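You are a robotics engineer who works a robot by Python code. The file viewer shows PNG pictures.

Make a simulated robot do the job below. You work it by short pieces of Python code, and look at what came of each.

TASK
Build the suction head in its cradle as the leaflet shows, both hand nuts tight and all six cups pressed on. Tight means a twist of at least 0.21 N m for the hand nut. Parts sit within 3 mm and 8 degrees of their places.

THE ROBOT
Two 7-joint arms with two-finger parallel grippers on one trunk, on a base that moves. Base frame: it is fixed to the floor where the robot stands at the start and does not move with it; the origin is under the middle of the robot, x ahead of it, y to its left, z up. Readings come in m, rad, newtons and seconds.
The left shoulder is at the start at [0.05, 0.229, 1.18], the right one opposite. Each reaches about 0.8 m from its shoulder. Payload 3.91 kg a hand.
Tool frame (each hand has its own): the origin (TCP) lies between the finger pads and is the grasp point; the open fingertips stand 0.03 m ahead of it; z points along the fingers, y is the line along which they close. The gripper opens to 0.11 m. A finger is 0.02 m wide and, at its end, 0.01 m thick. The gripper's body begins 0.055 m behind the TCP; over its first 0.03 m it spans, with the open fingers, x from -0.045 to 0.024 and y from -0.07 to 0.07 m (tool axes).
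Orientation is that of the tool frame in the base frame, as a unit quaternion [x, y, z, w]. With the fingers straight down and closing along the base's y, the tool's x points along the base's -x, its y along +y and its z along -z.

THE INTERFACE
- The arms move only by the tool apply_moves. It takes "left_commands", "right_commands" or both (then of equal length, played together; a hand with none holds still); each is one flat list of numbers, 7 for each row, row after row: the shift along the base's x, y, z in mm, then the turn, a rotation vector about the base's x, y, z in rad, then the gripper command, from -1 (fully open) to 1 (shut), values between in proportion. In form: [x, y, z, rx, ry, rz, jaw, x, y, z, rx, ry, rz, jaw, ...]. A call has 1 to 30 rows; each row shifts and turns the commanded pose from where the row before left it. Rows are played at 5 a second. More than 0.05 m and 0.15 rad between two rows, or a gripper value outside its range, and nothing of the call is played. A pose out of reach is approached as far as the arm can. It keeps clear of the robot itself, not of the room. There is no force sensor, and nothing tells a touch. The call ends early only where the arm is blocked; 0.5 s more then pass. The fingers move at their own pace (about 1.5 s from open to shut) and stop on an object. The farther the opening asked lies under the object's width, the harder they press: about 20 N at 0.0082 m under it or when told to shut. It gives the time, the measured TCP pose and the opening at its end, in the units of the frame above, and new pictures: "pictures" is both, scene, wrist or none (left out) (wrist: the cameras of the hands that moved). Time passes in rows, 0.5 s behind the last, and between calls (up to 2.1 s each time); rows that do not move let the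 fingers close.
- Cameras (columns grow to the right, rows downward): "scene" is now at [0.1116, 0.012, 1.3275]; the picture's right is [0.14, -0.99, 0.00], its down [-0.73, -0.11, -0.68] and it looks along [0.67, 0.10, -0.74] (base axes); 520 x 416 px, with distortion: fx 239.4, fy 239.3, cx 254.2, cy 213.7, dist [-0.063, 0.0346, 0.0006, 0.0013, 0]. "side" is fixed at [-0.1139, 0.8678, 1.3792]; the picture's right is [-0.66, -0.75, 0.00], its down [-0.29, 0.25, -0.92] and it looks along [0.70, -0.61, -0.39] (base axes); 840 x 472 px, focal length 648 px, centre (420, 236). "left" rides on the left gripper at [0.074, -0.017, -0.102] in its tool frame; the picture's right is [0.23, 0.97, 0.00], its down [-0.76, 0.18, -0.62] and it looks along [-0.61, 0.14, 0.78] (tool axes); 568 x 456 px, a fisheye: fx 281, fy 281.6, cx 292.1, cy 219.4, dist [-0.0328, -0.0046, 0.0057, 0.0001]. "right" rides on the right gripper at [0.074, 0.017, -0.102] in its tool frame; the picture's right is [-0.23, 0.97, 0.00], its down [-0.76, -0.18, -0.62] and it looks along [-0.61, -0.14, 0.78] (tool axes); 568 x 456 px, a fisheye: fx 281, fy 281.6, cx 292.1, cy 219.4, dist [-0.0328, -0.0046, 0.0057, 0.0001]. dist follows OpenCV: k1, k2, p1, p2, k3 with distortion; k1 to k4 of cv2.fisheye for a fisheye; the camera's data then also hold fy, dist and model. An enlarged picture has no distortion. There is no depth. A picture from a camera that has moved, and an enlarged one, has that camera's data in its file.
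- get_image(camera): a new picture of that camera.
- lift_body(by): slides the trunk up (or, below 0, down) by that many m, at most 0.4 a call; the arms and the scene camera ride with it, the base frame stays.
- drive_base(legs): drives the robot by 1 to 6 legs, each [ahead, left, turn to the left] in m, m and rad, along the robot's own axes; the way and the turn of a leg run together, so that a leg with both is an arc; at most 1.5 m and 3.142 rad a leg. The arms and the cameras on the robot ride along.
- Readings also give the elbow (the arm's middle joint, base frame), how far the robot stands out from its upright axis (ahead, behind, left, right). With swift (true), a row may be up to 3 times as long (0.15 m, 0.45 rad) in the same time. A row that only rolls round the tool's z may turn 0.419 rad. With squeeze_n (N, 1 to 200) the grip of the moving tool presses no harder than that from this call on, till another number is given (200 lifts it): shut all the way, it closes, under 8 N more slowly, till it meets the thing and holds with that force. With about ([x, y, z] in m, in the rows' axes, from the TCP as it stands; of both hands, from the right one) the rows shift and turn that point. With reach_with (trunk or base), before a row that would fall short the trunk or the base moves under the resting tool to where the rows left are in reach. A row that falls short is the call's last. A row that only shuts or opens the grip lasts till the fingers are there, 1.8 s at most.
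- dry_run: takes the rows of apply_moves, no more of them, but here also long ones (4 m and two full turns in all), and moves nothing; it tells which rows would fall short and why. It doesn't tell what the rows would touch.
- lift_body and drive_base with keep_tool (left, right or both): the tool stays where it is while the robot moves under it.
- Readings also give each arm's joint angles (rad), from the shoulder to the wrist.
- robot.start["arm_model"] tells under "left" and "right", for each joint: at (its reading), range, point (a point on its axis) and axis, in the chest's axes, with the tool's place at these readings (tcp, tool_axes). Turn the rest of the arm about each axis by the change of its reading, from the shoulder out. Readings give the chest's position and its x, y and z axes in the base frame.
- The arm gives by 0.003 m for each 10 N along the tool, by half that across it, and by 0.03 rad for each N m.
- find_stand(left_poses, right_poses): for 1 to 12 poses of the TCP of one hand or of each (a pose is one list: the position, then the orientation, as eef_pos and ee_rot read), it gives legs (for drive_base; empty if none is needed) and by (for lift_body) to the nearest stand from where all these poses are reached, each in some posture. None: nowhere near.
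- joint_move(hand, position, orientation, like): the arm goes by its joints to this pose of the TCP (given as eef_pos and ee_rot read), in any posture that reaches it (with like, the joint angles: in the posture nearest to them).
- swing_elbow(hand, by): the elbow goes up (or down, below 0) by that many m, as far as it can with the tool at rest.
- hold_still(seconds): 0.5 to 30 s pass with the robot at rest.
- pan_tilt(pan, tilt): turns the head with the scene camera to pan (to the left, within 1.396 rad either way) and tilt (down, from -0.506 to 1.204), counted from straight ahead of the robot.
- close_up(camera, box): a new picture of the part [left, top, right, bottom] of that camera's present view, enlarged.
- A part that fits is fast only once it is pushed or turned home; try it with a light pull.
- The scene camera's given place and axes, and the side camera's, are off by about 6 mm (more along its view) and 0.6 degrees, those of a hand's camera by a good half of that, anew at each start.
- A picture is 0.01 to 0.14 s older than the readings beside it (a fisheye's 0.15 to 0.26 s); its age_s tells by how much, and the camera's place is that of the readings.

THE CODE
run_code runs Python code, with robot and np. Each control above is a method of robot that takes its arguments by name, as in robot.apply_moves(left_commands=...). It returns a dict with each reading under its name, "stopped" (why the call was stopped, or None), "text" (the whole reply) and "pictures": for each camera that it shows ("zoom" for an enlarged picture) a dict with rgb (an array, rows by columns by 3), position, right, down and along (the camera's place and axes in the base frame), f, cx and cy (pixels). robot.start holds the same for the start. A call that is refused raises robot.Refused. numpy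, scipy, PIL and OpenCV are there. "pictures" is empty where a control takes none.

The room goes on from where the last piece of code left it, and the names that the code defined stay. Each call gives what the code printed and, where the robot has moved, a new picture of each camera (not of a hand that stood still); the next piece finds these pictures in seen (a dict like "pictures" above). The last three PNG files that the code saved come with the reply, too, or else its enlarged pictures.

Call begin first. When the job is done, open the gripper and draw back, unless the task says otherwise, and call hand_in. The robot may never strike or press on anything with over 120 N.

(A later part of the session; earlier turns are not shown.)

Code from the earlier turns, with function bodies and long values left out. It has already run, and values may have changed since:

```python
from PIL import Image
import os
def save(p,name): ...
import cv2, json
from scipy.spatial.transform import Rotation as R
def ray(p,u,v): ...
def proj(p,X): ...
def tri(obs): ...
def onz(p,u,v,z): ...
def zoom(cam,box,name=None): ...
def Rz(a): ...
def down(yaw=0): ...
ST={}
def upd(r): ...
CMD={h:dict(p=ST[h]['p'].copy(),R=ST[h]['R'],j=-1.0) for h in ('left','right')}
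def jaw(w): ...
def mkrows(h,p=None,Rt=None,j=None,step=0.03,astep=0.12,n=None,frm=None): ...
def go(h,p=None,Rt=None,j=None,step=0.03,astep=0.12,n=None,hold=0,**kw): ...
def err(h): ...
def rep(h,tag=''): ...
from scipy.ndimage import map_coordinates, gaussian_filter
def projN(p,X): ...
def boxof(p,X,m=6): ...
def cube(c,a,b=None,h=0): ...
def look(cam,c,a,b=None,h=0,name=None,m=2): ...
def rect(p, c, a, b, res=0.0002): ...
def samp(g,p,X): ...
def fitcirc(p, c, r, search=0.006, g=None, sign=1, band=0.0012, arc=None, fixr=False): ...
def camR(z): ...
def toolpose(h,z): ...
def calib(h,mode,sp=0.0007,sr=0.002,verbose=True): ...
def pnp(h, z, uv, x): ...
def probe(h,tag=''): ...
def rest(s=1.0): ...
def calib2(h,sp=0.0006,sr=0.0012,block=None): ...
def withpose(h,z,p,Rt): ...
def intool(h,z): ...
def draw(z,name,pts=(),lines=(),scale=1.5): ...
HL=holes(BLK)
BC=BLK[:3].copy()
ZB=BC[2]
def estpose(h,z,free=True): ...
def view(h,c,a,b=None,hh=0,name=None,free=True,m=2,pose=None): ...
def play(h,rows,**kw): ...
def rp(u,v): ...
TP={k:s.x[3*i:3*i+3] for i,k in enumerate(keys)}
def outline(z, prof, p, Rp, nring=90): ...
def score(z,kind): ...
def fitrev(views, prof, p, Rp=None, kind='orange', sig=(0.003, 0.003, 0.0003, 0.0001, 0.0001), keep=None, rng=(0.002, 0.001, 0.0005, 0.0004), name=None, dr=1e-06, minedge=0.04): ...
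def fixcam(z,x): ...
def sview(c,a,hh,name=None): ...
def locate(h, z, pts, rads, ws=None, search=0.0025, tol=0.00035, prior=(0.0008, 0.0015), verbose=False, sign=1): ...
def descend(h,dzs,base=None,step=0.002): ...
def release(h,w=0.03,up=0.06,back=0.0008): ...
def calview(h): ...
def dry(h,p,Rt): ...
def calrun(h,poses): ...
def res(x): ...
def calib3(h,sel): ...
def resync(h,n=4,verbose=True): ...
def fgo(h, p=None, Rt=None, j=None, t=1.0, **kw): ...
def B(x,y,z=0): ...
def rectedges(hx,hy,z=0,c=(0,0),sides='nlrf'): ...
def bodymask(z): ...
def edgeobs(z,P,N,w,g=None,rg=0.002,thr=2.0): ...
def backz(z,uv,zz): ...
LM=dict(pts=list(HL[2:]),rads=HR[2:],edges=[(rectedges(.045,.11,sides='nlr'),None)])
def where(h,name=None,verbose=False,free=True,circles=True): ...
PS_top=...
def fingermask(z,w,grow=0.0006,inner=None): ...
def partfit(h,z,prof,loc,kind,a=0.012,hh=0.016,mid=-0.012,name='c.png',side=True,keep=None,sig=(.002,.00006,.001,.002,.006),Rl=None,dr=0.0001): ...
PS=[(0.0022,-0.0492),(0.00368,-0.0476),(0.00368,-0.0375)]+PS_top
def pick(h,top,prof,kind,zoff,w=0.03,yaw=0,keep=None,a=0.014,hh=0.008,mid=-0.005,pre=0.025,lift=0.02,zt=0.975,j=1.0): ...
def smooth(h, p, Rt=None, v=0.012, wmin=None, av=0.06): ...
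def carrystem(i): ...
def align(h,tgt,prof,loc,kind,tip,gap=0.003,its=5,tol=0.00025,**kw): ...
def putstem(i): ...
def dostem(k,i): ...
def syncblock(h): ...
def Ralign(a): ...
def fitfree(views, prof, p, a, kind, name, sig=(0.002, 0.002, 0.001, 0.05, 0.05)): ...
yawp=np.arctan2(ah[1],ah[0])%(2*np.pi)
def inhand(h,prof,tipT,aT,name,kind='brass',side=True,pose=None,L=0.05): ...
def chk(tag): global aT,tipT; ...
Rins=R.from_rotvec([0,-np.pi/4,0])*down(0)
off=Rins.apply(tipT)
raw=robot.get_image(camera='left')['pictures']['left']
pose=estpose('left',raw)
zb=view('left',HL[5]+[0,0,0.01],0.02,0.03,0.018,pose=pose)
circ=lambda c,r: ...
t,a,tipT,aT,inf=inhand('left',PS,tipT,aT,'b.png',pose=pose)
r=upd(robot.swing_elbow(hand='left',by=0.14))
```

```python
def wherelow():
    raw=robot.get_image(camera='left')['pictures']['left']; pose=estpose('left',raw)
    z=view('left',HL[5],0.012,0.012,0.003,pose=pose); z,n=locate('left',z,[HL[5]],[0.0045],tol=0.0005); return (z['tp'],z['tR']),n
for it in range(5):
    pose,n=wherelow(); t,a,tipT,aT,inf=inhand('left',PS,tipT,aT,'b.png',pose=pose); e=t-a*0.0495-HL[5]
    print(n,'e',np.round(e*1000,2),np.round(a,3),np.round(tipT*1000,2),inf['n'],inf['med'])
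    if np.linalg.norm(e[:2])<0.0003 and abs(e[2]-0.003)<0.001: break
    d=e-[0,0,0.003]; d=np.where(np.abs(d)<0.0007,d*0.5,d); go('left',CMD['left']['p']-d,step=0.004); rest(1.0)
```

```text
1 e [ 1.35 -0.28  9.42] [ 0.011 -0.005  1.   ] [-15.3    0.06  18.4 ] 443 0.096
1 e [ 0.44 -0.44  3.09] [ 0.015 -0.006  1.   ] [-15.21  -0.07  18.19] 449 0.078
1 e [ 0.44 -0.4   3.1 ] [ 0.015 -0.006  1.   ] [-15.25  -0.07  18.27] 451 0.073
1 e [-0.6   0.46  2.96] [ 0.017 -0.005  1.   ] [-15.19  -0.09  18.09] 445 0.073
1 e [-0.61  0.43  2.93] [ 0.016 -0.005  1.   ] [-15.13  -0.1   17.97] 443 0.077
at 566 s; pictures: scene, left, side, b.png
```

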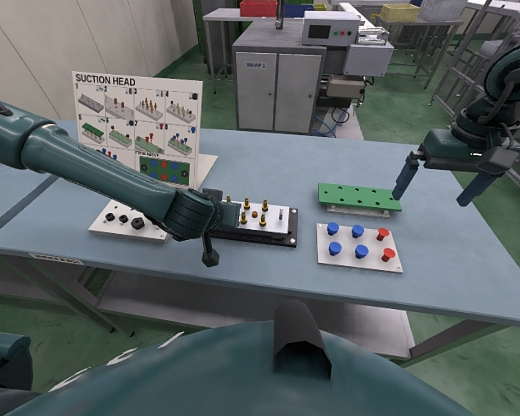

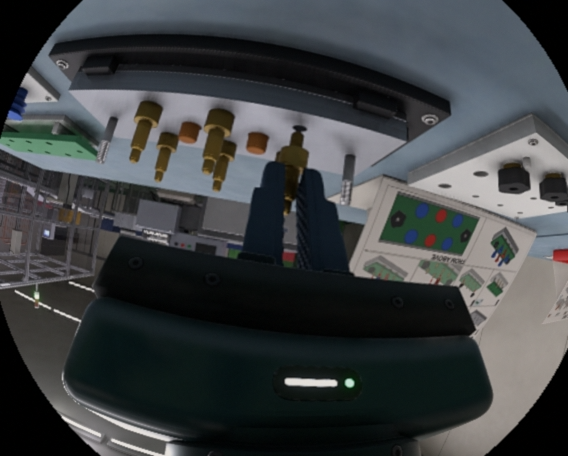

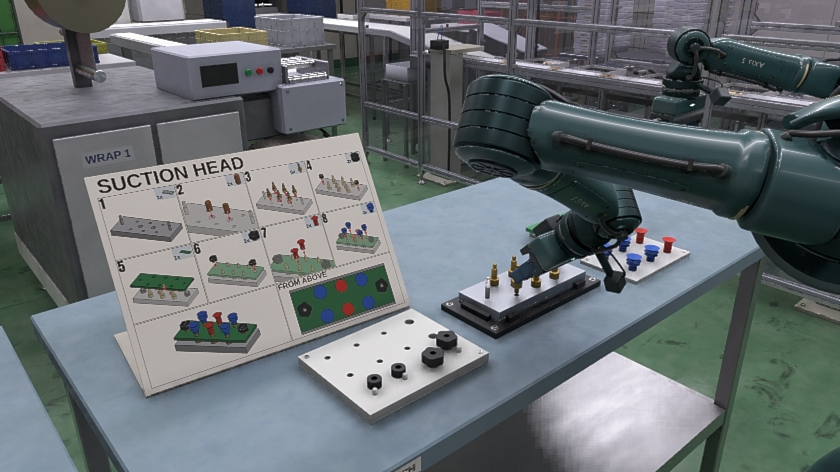

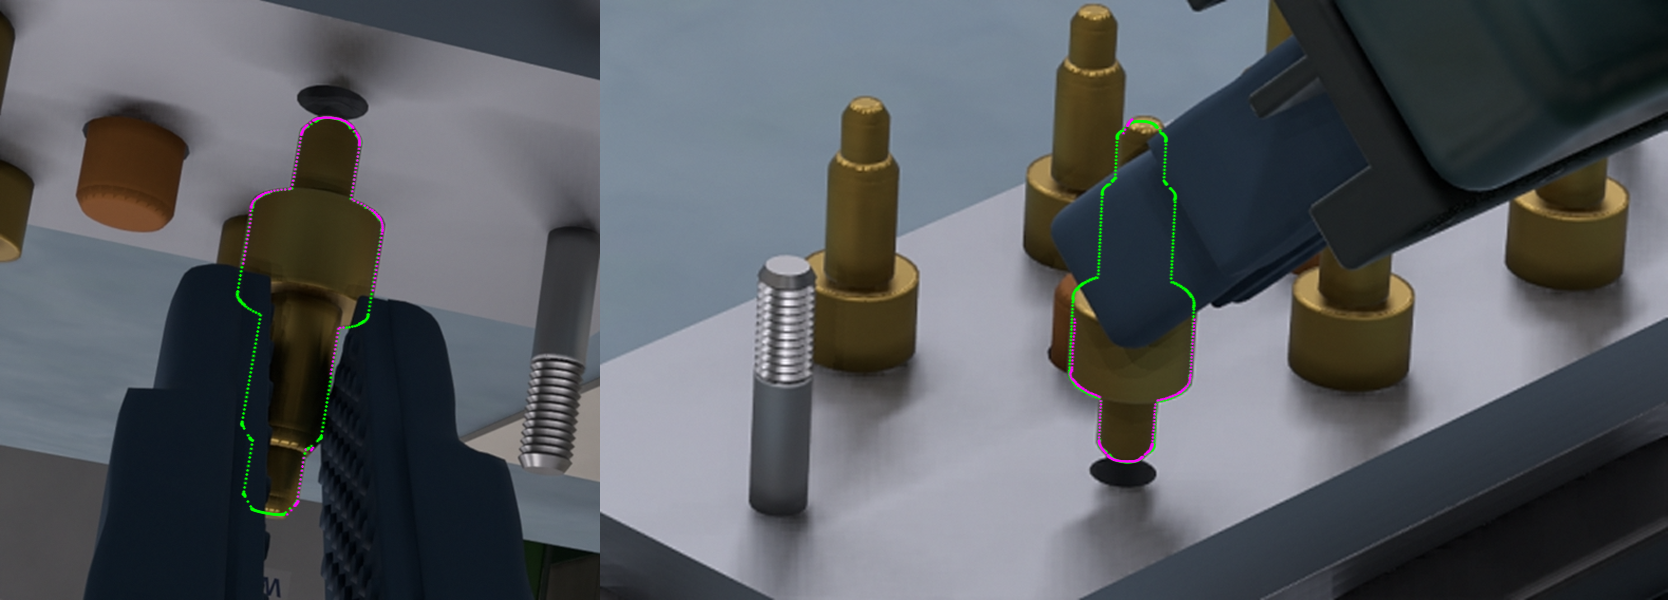

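```python
pose,n=wherelow(); t,a,tipT,aT,inf=inhand('left',PS,tipT,aT,'b.png',pose=pose); e=t-a*0.0495-HL[5]; print('e',e*1000); rep('left')
assert np.linalg.norm(e[:2])<0.0008
kp=lambda P:P[:,2]>-0.038
for dz in (0.006,0.005):
    go('left',CMD['left']['p']-[0,0,dz],step=0.002); rest(0.8); rep('left')
    zs=sview(HL[5]+[0,0,0.018],0.022,0.026,'c.png')
    pp,RR,inf=fitrev([zs],PS,t-[0,0,dz],kind='brass',sig=(.0005,.0005,.004,.01,.01),keep=lambda P:(P[:,2]>-0.0376)&(P[:,2]<-0.03)); t=pp; print((pp-HL[5])*1000,inf)
```

```text
e [ 0.5392 -0.438   2.8505]
 left p [0.4685 0.1413 0.9375] dp [ 0.8 -0.9  1. ] dr [ 0.4  4.  -6.3] w 0.009 q7 -1.19 t 565.7
 left p [0.4664 0.1422 0.9308] dp [-1.3  0.   0.3] dr [ 0.4  4.  -6.3] w 0.009 q7 -1.182 t 567.7
[ 0.9129 -1.0162 46.4455] {'x': array([-0.39, -0.29,  0.1 , -2.34,  4.41,  0.  ]), 'n': 93, 'med': 0.049}
 left p [0.4673 0.1419 0.9262] dp [-0.4 -0.3  0.7] dr [ 0.4  4.  -6.3] w 0.009 q7 -1.176 t 569.3
[ 0.9508 -0.9413 41.5199] {'x': array([ 0.04,  0.07,  0.07,  1.12, -0.89,  0.  ]), 'n': 92, 'med': 0.048}
at 569 s; pictures: scene, left, side, b.png, c.png
```

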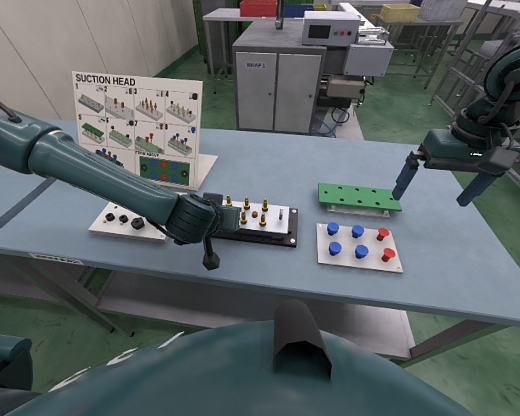

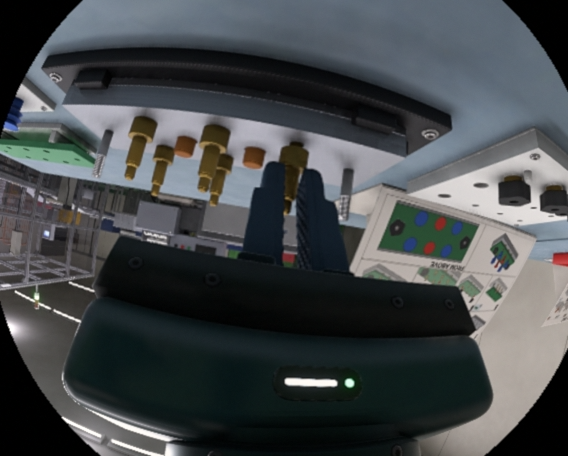

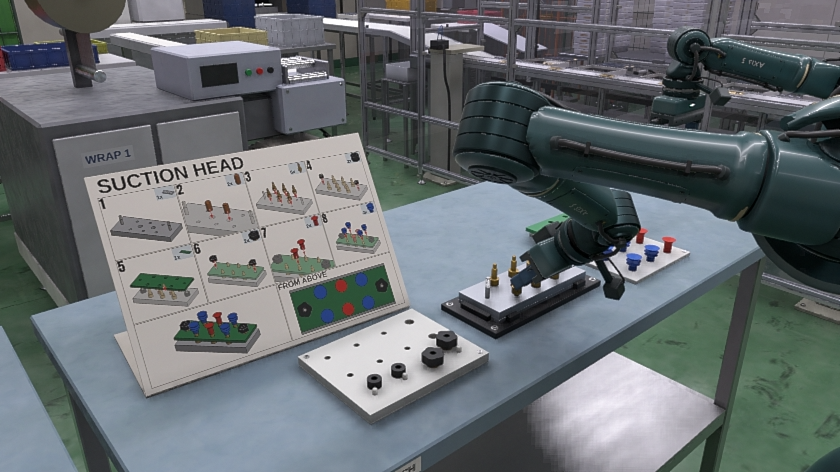

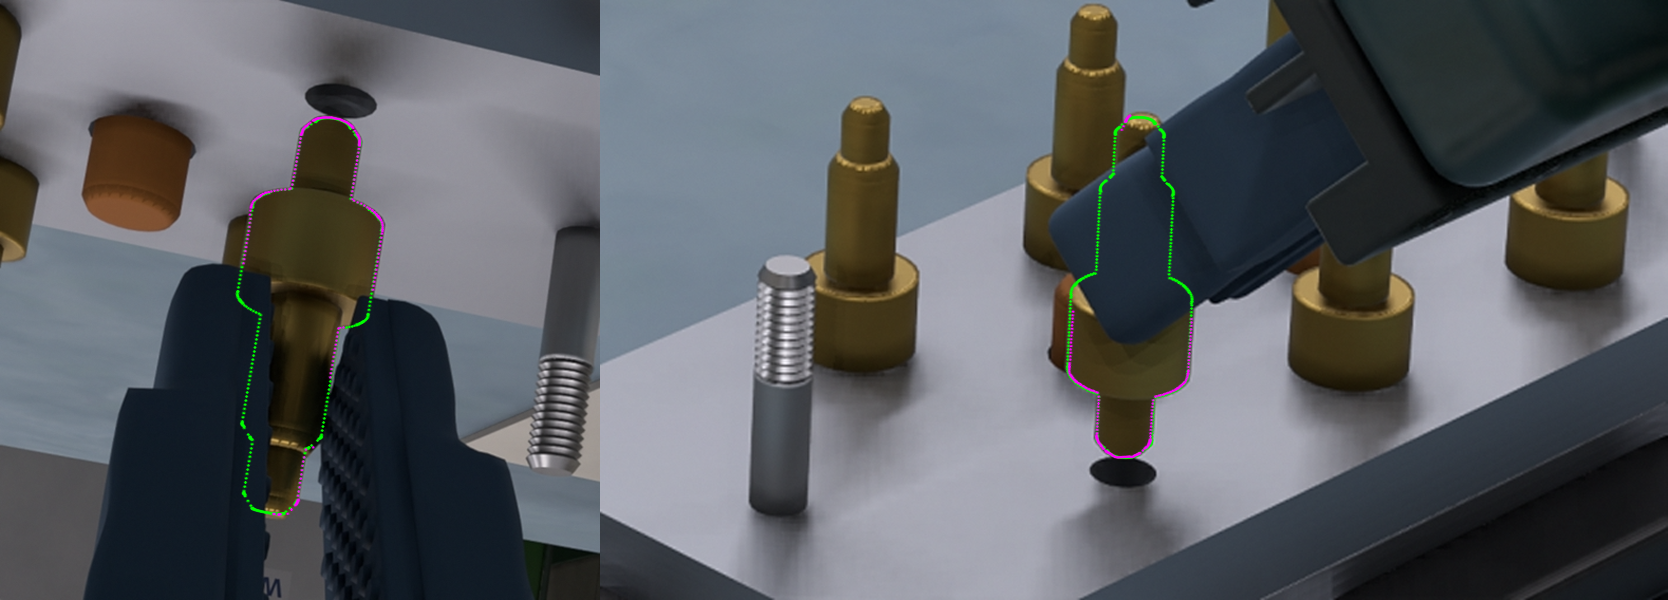

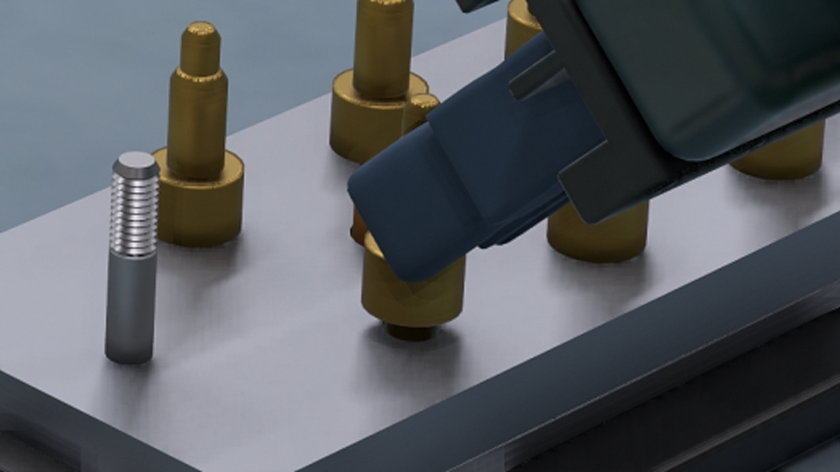

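```python
go('left',CMD['left']['p']-[0,0,0.005],step=0.002); rest(0.8); rep('left')
go('left',j=jaw(0.024)); rest(0.6)
go('left',CMD['left']['p']+[-0.015,0,0.025],step=0.006); go('left',CMD['left']['p']+[0,0,0.04],step=0.015)
fgo('left',[0.50,0.10,1.0],down(0),j=-1); FREE=[]; LM['pts']=[];LM['rads']=[]
syncblock('left')
def stemcheck(h,name='c.png'):
    z,n=where(h); pose=(z['tp'],z['tR']); out=[]; ims=[]
    for i in range(2,8):
        zp=view(h,HL[i]+[0,0,0.018],0.011,0.011,0.022,pose=pose); zp['mask']=fingermask(zp,ST[h]['w'])
        pp,RR,inf=fitrev([zp],PS_top,HL[i]+[0,0,0.0375],kind='brass',sig=(.002,.002,.0002,1e-3,1e-3),dr=0.0001,name='t.png'); out.append(pp-HL[i]); print(i,np.round((pp-HL[i])*1000,2),inf['n'],inf['med'])
        ims.append(cv2.resize(np.array(Image.open('t.png')),(380,380)))
    os.remove('t.png'); Image.fromarray(np.concatenate([np.concatenate(ims[:3],1),np.concatenate(ims[3:],1)],0)).save(name); return np.array(out)
so=stemcheck('left')
sview(BC+[0,0,0.018],0.05,0.025,'b.png');
```

```text
left p [0.4672 0.1426 0.9212] dp [-0.5  0.4  0.7] dr [ 0.8  1.4 -1.8] w 0.009 q7 -1.168 t 571.0
sync [-0.74  0.28  0.25] [-1.   0.2  0.4] 7
2 [ 0.22 -0.46 37.52] 234 0.11
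3 [ 0.02  0.12 37.52] 224 0.126
4 [ 0.47  0.54 37.52] 226 0.12
5 [ 0.41 -0.48 37.51] 200 0.098
6 [ 0.35 -0.22 37.51] 177 0.106
7 [ 0.16  0.11 37.51] 179 0.106
at 579 s; pictures: scene, left, side, c.png, b.png
```

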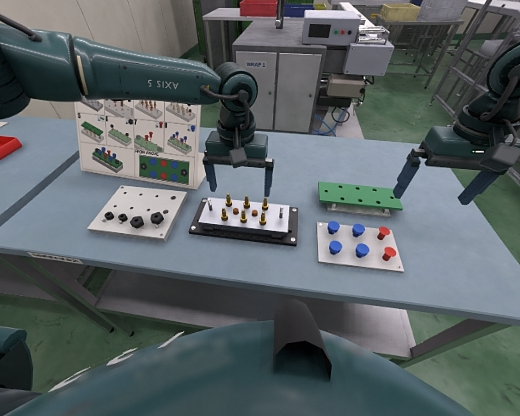

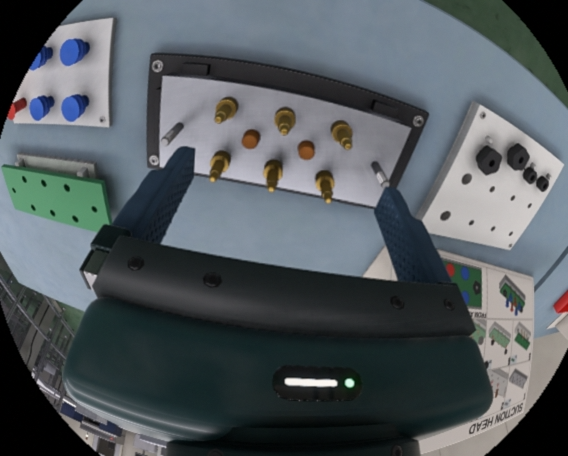

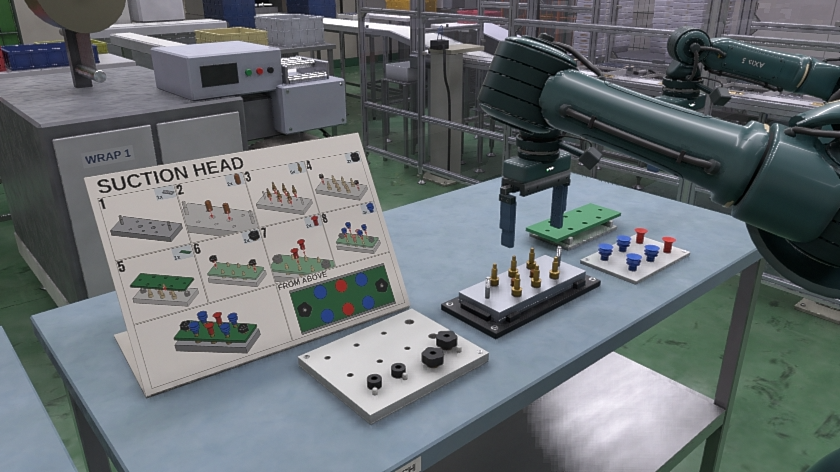

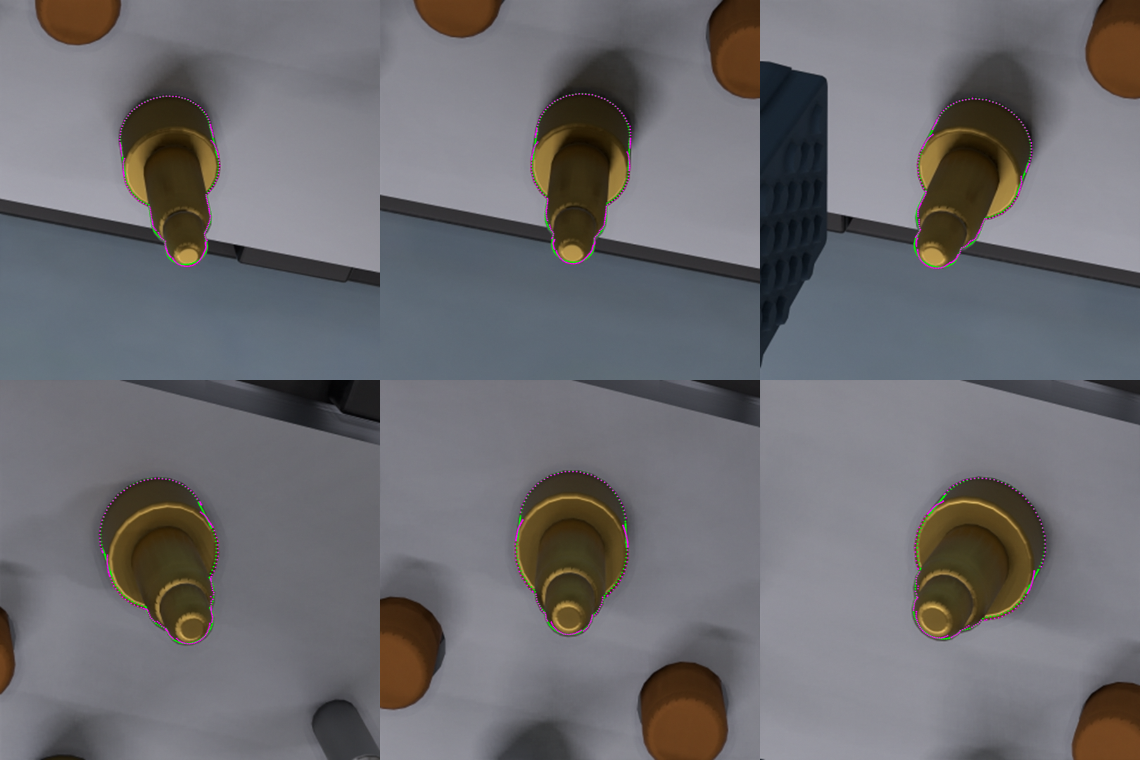

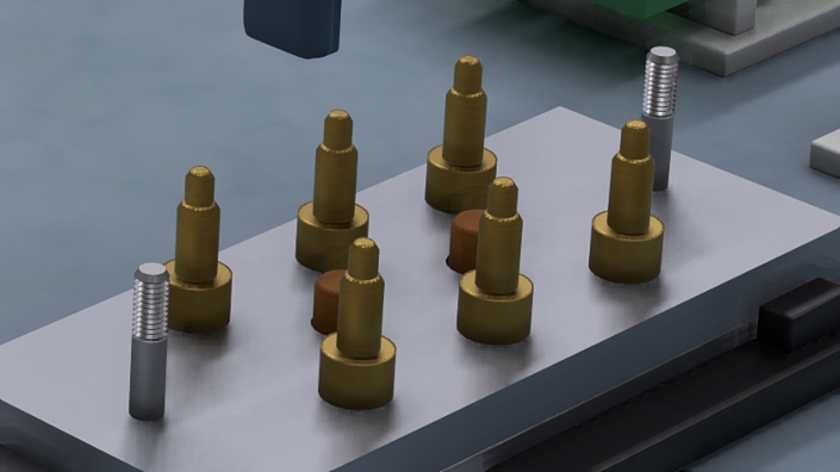

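```python
STUD=[B(0,0.09,0.0361),B(0,-0.09,0.0361)]
PSP=[(0.0095,-0.012),(0.0095,0)]
sp=TP['spR'].copy(); sp[2]=0.8789
pick('left',sp,PSP,'black',0.0205,w=0.028,a=0.014,hh=0.009,mid=-0.006,pre=0.022,zt=0.985,lift=0.02)
rep('left')
z=view('left',ST['left']['p']-[0,0,0.028],0.014,0.014,0.012,name='b.png')
```

```text
pre [ -0.31   0.45 -42.24] {'x': array([-0.78,  0.46,  0.02, -0.  ,  0.  ,  0.4 ]), 'n': 119, 'med': 0.017}
width 0.018
width 0.018
 left p [0.4639 0.409  0.9185] dp [ 0.6 -0.5 -0.9] dr [-2.  4. -2.] w 0.018 q7 -2.74 t 589.2
at 589 s; pictures: scene, left, side, a.png, b.png
```

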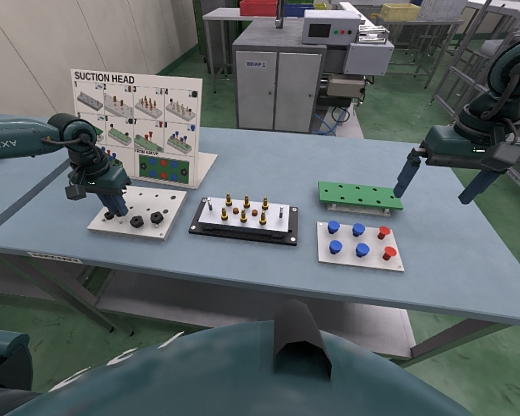

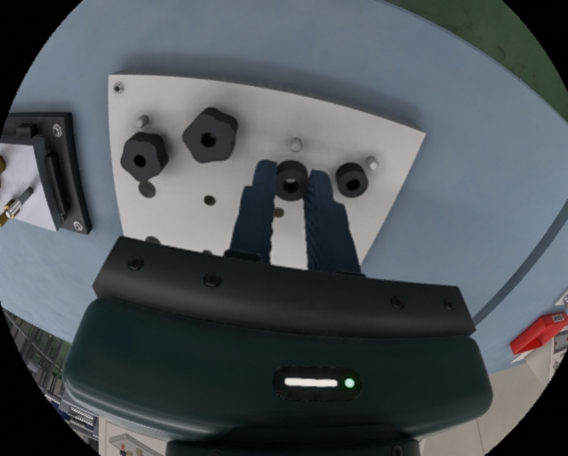

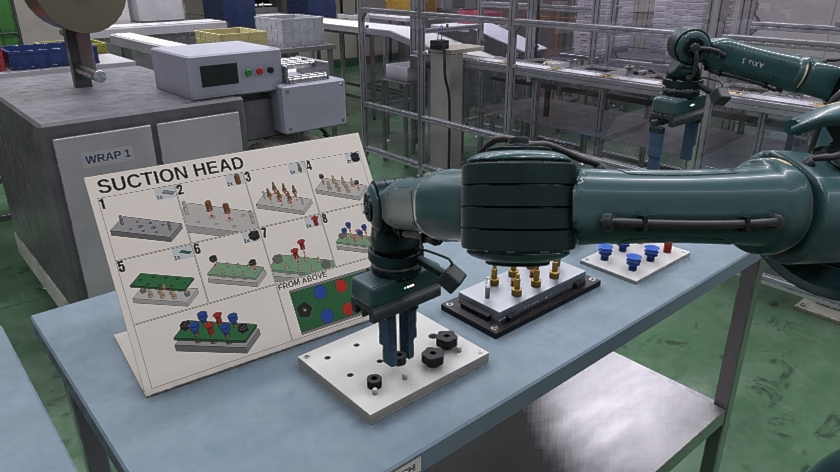

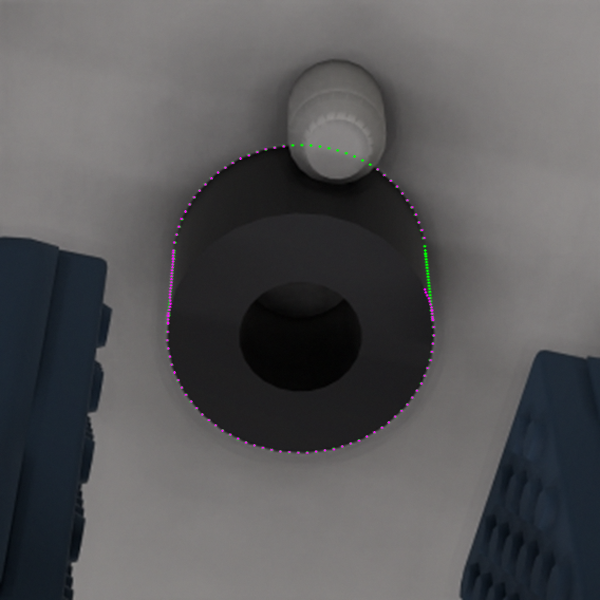

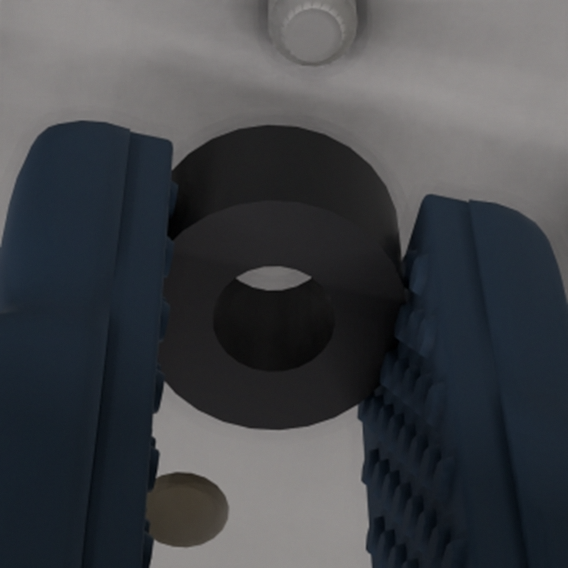

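```python
PSP=[(0.0099,-0.012),(0.0099,0)]
def carry(h,tgt,ztop,zend,wmin,Rt=None):
    p=CMD[h]['p']; smooth(h,[p[0],p[1],ztop],wmin=wmin,v=0.008); smooth(h,[tgt[0],tgt[1],ztop],Rt or down(0),wmin=wmin); smooth(h,[tgt[0],tgt[1],zend],wmin=wmin,v=0.006); rest(1.0)
carry('left',STUD[1],0.968,0.958,0.015)
z,e,loc,RR=align('left',STUD[1],PSP,np.array([0,0,0.0205]),'black',-0.012,a=0.013,hh=0.012,mid=-0.008,tol=0.0004)
```

```text
6 e [ 0.75 -1.26  6.67] loc [ 0.79 -0.01 21.85] tilt [-2.   2.8 -0.9] 100 0.037
6 e [-0.48  0.54  1.27] loc [ 1.12 -0.03 21.27] tilt [-2.8  3.8 -1.2] 80 0.028
6 e [-0.   -0.23  3.49] loc [ 1.26 -0.03 20.93] tilt [-3.2  3.9 -1.1] 95 0.047
at 605 s; pictures: scene, left, side, c.png
```

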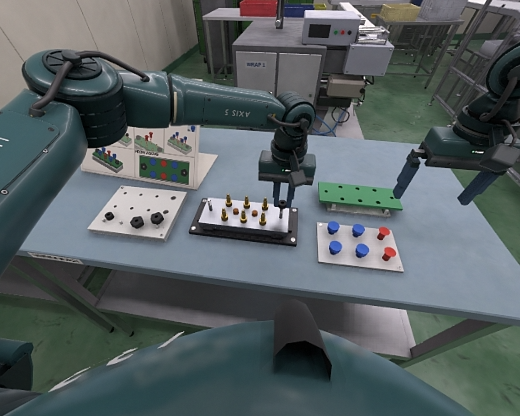

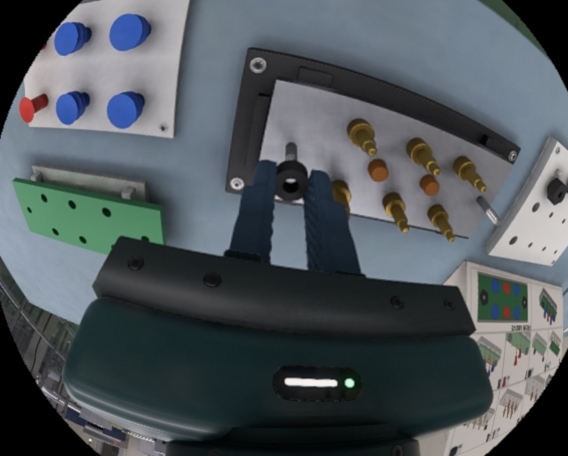

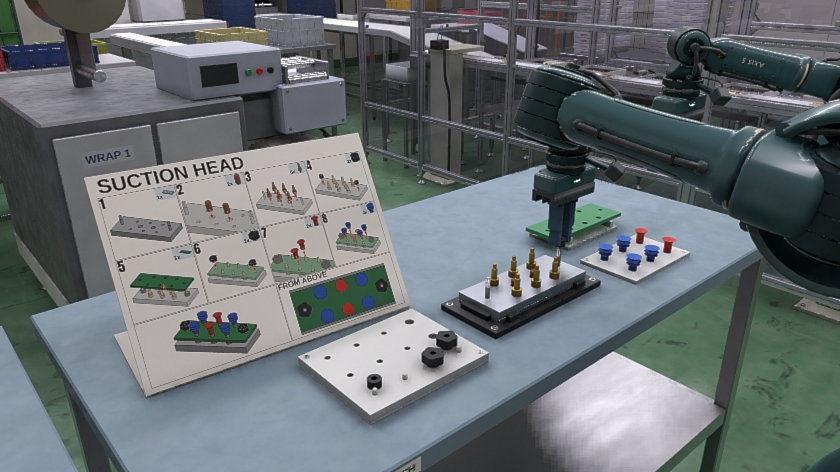

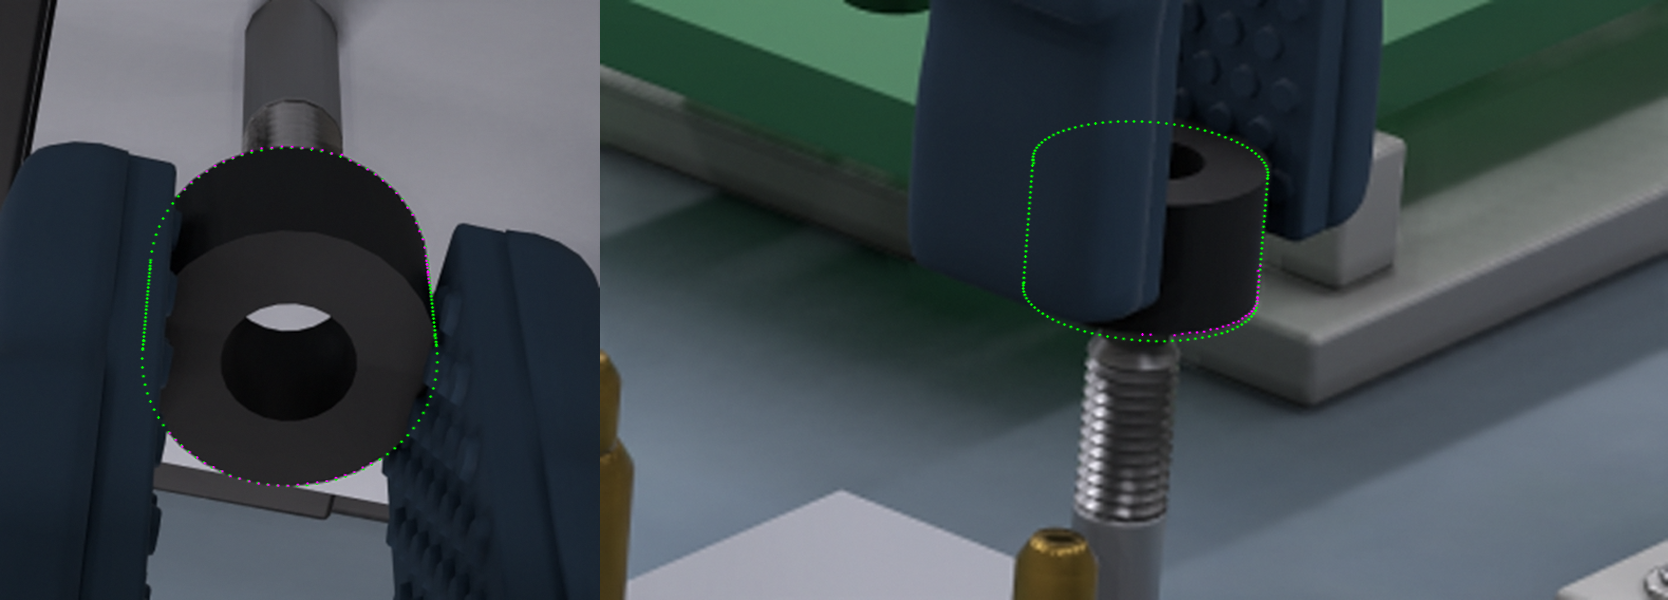

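```python
def putspacer(z,e,loc):
    b=(z['tp']-CMD['left']['p'])[2]*1000; print('base',round(b,2))
    ok=descend('left',[e[2]+0.003,0.006,0.012,0.011],b+0.7,step=0.003); assert ok
    z,n=where('left',free=False); top=z['tp']+z['tR'].apply(loc); gap=top[2]-0.012-ZB; print('gap',gap*1000)
    descend('left',[gap+0.0012])
    z,n=where('left',free=False); top=z['tp']+z['tR'].apply(loc); print('top',(top[2]-ZB)*1000); assert top[2]-ZB<0.0135
    go('left',j=jaw(0.03)); rest(0.6); go('left',CMD['left']['p']+[0,0,0.04],step=0.008); go('left',CMD['left']['p']+[0,0,0.03],step=0.02)
putspacer(z,e,loc); syncblock('left')
sview(STUD[1]-[0,0,0.018],0.025,0.025,'b.png');
```

```text
base -1.45
 cmd z 0.9496 lag [ 1.96 -0.75 -0.87] n 6 read [ 1.4 -0.7  0.3] w 0.018
 cmd z 0.9436 lag [ 2.27 -0.8  -1.88] n 6 read [ 1.  -0.4 -0.1] w 0.018
Traceback (most recent call last):
  File "code49", line 3, in putspacer
    ok=descend('left',[e[2]+0.003,0.006,0.012,0.011],b+0.7,step=0.003); assert ok
  File "code19", line 21, in descend
    go(h,CMD[h]['p']-[0,0,dz],step=step); rest(0.8); z,n=where(h,free=False)
                                                         ~~~~~^^^^^^^^^^^^^^
  File "code28", line 63, in where
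    s=least_squares(res,d,x_scale=1e-3,loss='soft_l1' if rg>0.002 else 'cauchy',f_scale=1.5); d=s.x
  File "code28", line 62, in res
    return np.r_[np.concatenate(o),d[:3]/0.001,d[3:]/0.0015]
                 ~~~~~~~~~~~~~~^^^
ValueError: need at least one array to concatenate
at 610 s; pictures: scene, left, side, 1263_zoom.png, 1267_zoom.png, 1268_zoom.png
```

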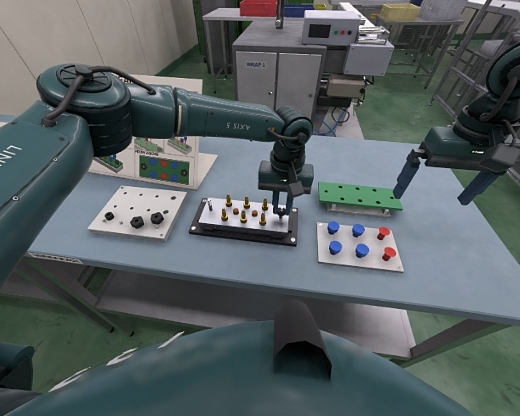

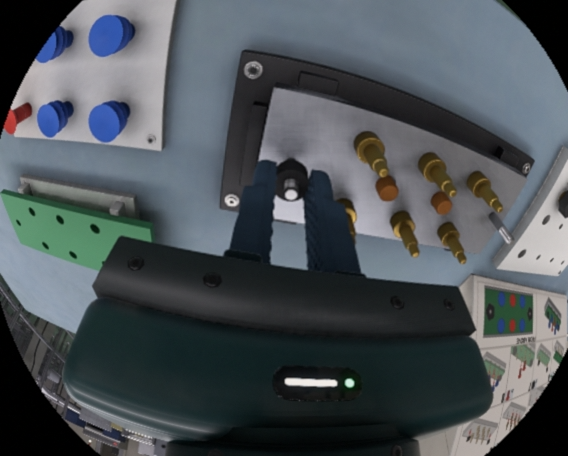

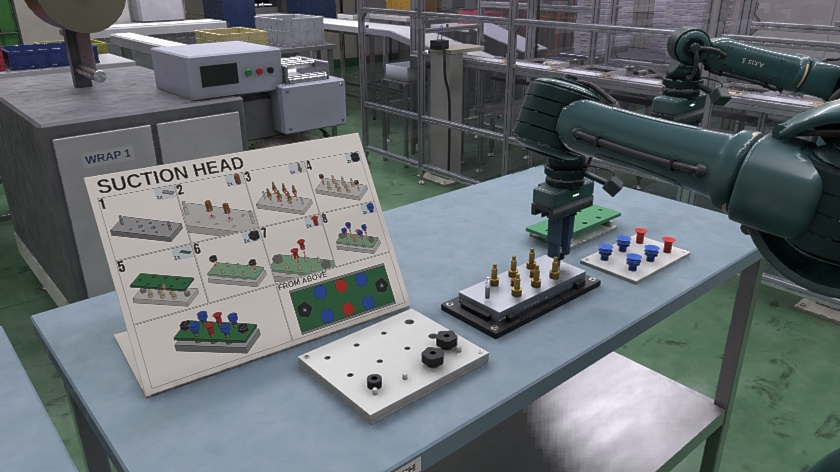

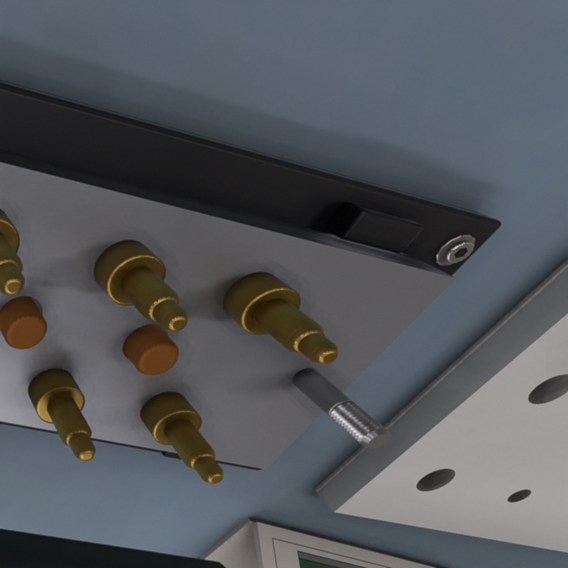

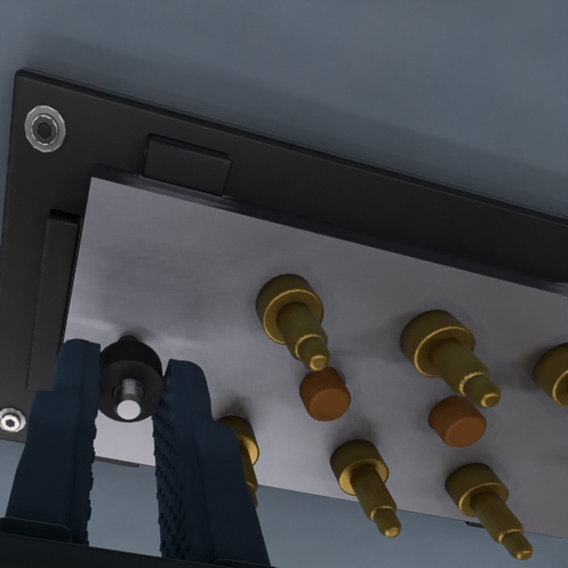

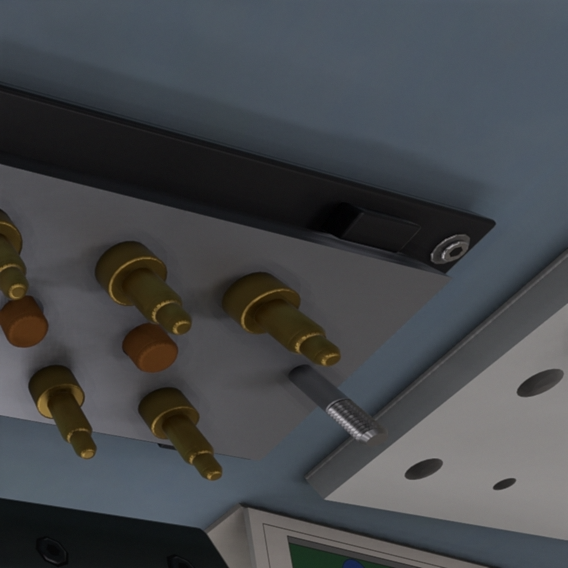

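```python
def where(h,name=None,verbose=False,free=True,circles=True):
    raw=robot.get_image(camera=h)['pictures'][h]; pose=estpose(h,raw,free); q=withpose(h,raw,*pose); w=ST[h]['w']
    zs=[withpose(h,zoom(h,boxof(q,cube(B(-0.003,y,LM.get('zr',0)),0.052,0.064),2)),*pose) for y in(-0.055,0.055)]
    mk=lambda z,d:withpose(h,z,pose[0]+d[:3],R.from_rotvec(d[3:])*pose[1]); d=np.zeros(6); E=[]
    for rg in(0.003,0.0015,0.0008):
        E=[]
        for z0 in zs:
            z=mk(z0,d); g=gaussian_filter(z['rgb'].astype(float).mean(-1),0.7)
            for (P,N),kind in LM['edges']:
                k=np.linalg.norm((P-z['position'])[:,:2],axis=1)<1.0*(z['position'][2]-P[:,2])
                if k.sum()==0: continue
                o=edgeobs(z,P[k],N[k],w,g if kind is None else score(z,kind)*100,rg=rg)
                if len(o[0]): E.append((z0,)+o)
        if not E: return mk(zs[0],np.zeros(6)),0
        def res(d): return np.r_[np.concatenate([((backz(mk(z0,d),uv,P[:,2])-P)*N).sum(1)/0.00015 for z0,P,N,uv in E])]
        for it in range(6):
            r0=res(d); sc=max(1.5,rg/0.00015/4/(it+1)); wt=1/np.sqrt(1+(r0/sc)**2); sg=np.r_[[.0007]*3,[.0013]*3]
            J=np.stack([(res(d+np.eye(6)[i]*1e-6)-r0)/1e-6 for i in range(6)],1)
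            d=d+np.linalg.lstsq(np.r_[J*wt[:,None],np.diag(1/sg)],np.r_[-r0*wt,-d/sg],rcond=None)[0]
    n=sum(len(e[1]) for e in E)//25
    if verbose: print('where: edge pts',sum(len(e[1]) for e in E),'d',np.round(d*1000,2),'med',round(np.median(np.abs(res(d))),2))
    if name: Image.fromarray(np.concatenate([rect(mk(zs[i],d),B(0,y,LM.get('zr',0)),0.06,0.06,0.00022) for i,y in((1,0.06),(0,-0.06))],1)).save(name)
    return mk(zs[0],d),n
z,n=where('left',verbose=True,free=False); rep('left'); print((z['tp']-CMD['left']['p'])*1000)
descend('left',[0.011],-0.5,step=0.003)
z,n=where('left',free=False); top=z['tp']+z['tR'].apply(loc); gap=top[2]-0.012-ZB; print('gap',gap*1000); assert gap<0.007
descend('left',[gap+0.0012])
z,n=where('left',free=False); top=z['tp']+z['tR'].apply(loc); print('top',(top[2]-ZB)*1000); assert top[2]-ZB<0.0135
go('left',j=jaw(0.03)); rest(0.6); go('left',CMD['left']['p']+[0,0,0.04],step=0.008); go('left',CMD['left']['p']+[0,0,0.03],step=0.02); syncblock('left')
sview(STUD[1]-[0,0,0.018],0.025,0.025,'b.png');
```

```text
where: edge pts 136 d [-0.39  0.19 -0.09 -0.21  0.06  1.37] med 0.13
 left p [0.5159 0.0048 0.9312] dp [ 1.4 -0.3 -0.4] dr [-2.  4. -4.] w 0.018 q7 -2.082 t 610.2
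[ 1.3171 -0.9541  0.2978]
 cmd z 0.9206 lag [ 1.42 -0.79 -0.11] n 5 read [ 1.6 -0.7  0.5] w 0.018
gap 5.440350893396451
 cmd z 0.9139 lag [ 1.44 -0.93  1.36] n 4 read [ 1.7 -0.7  0.9] w 0.018
top 12.271521775786054
sync [ 1.35 -1.13 -0.8 ] [-1.8  3.4 -0.9] 6
at 618 s; pictures: scene, left, side, b.png
```

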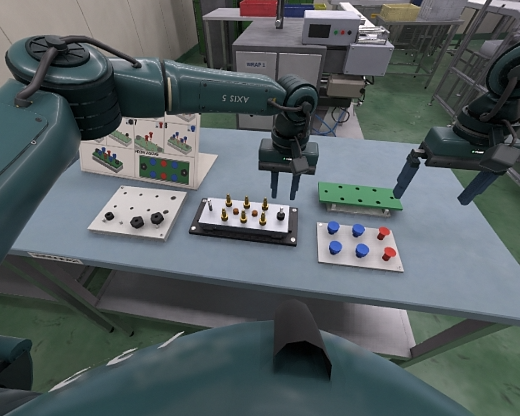

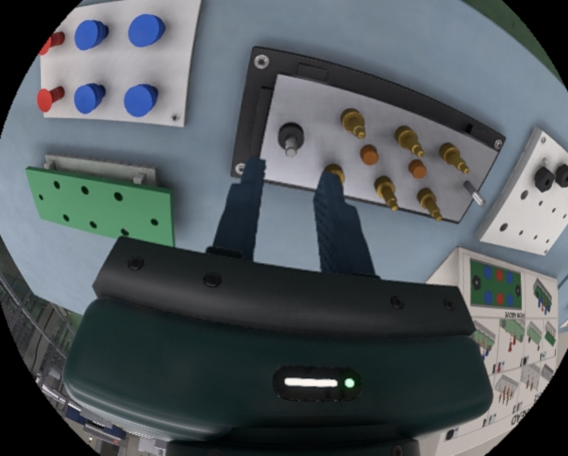

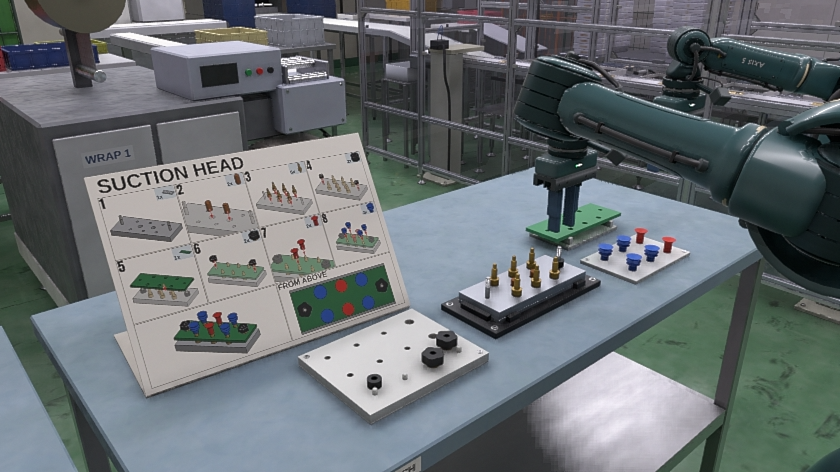

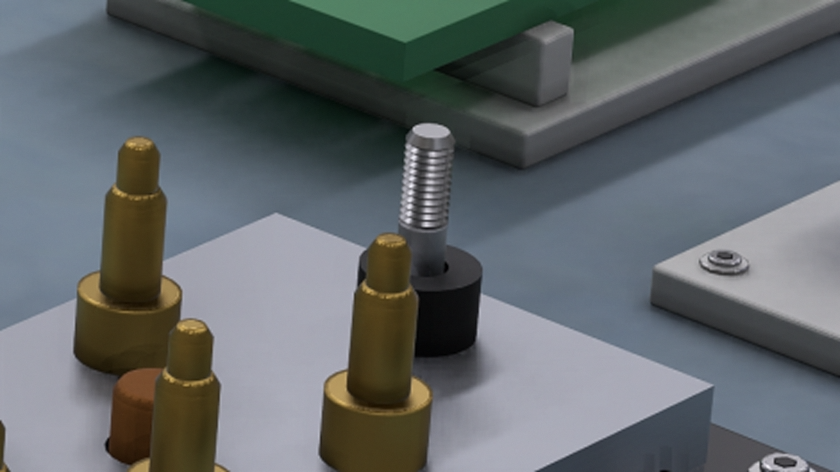

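```python
sp=TP['spL'].copy(); sp[2]=0.8789
pick('left',sp,PSP,'black',0.0208,w=0.03,a=0.014,hh=0.009,mid=-0.006,pre=0.022,zt=0.985,lift=0.02,yaw=2.51)
assert 0.016<ST['left']['w']<0.021
p=CMD['left']['p']; smooth('left',[0.50,0.40,0.935],down(1.2),wmin=0.015,av=0.08); smooth('left',[0.515,0.36,0.94],down(0),wmin=0.015,av=0.08)
carry('left',STUD[0],0.966,0.958,0.015)
z,e,loc,RR=align('left',STUD[0],PSP,np.array([0.0005,0,0.021]),'black',-0.012,a=0.013,hh=0.012,mid=-0.008,tol=0.0005)
```

```text
pre [  1.85  -0.41 -43.18] {'x': array([ 1.13, -0.11, -0.02, -0.  ,  0.  , -0.04]), 'n': 139, 'med': 0.024}
width 0.019
width 0.019
5 e [-1.1   1.87  6.  ] loc [-0.22 -0.03 22.25] tilt [ 0.7 -2.3  3.8] 89 0.026
5 e [ 0.55 -0.23  2.57] loc [-0.69  0.01 23.11] tilt [ 2.4 -2.2  3.9] 92 0.038
5 e [ 0.69 -0.22  2.49] loc [-0.81  0.02 23.31] tilt [ 2.5 -2.2  3.9] 89 0.042
5 e [ 0.45 -0.06  3.51] loc [-0.44 -0.01 22.62] tilt [ 2.  -1.2  4. ] 92 0.036
at 651 s; pictures: scene, left, side, a.png, c.png
```

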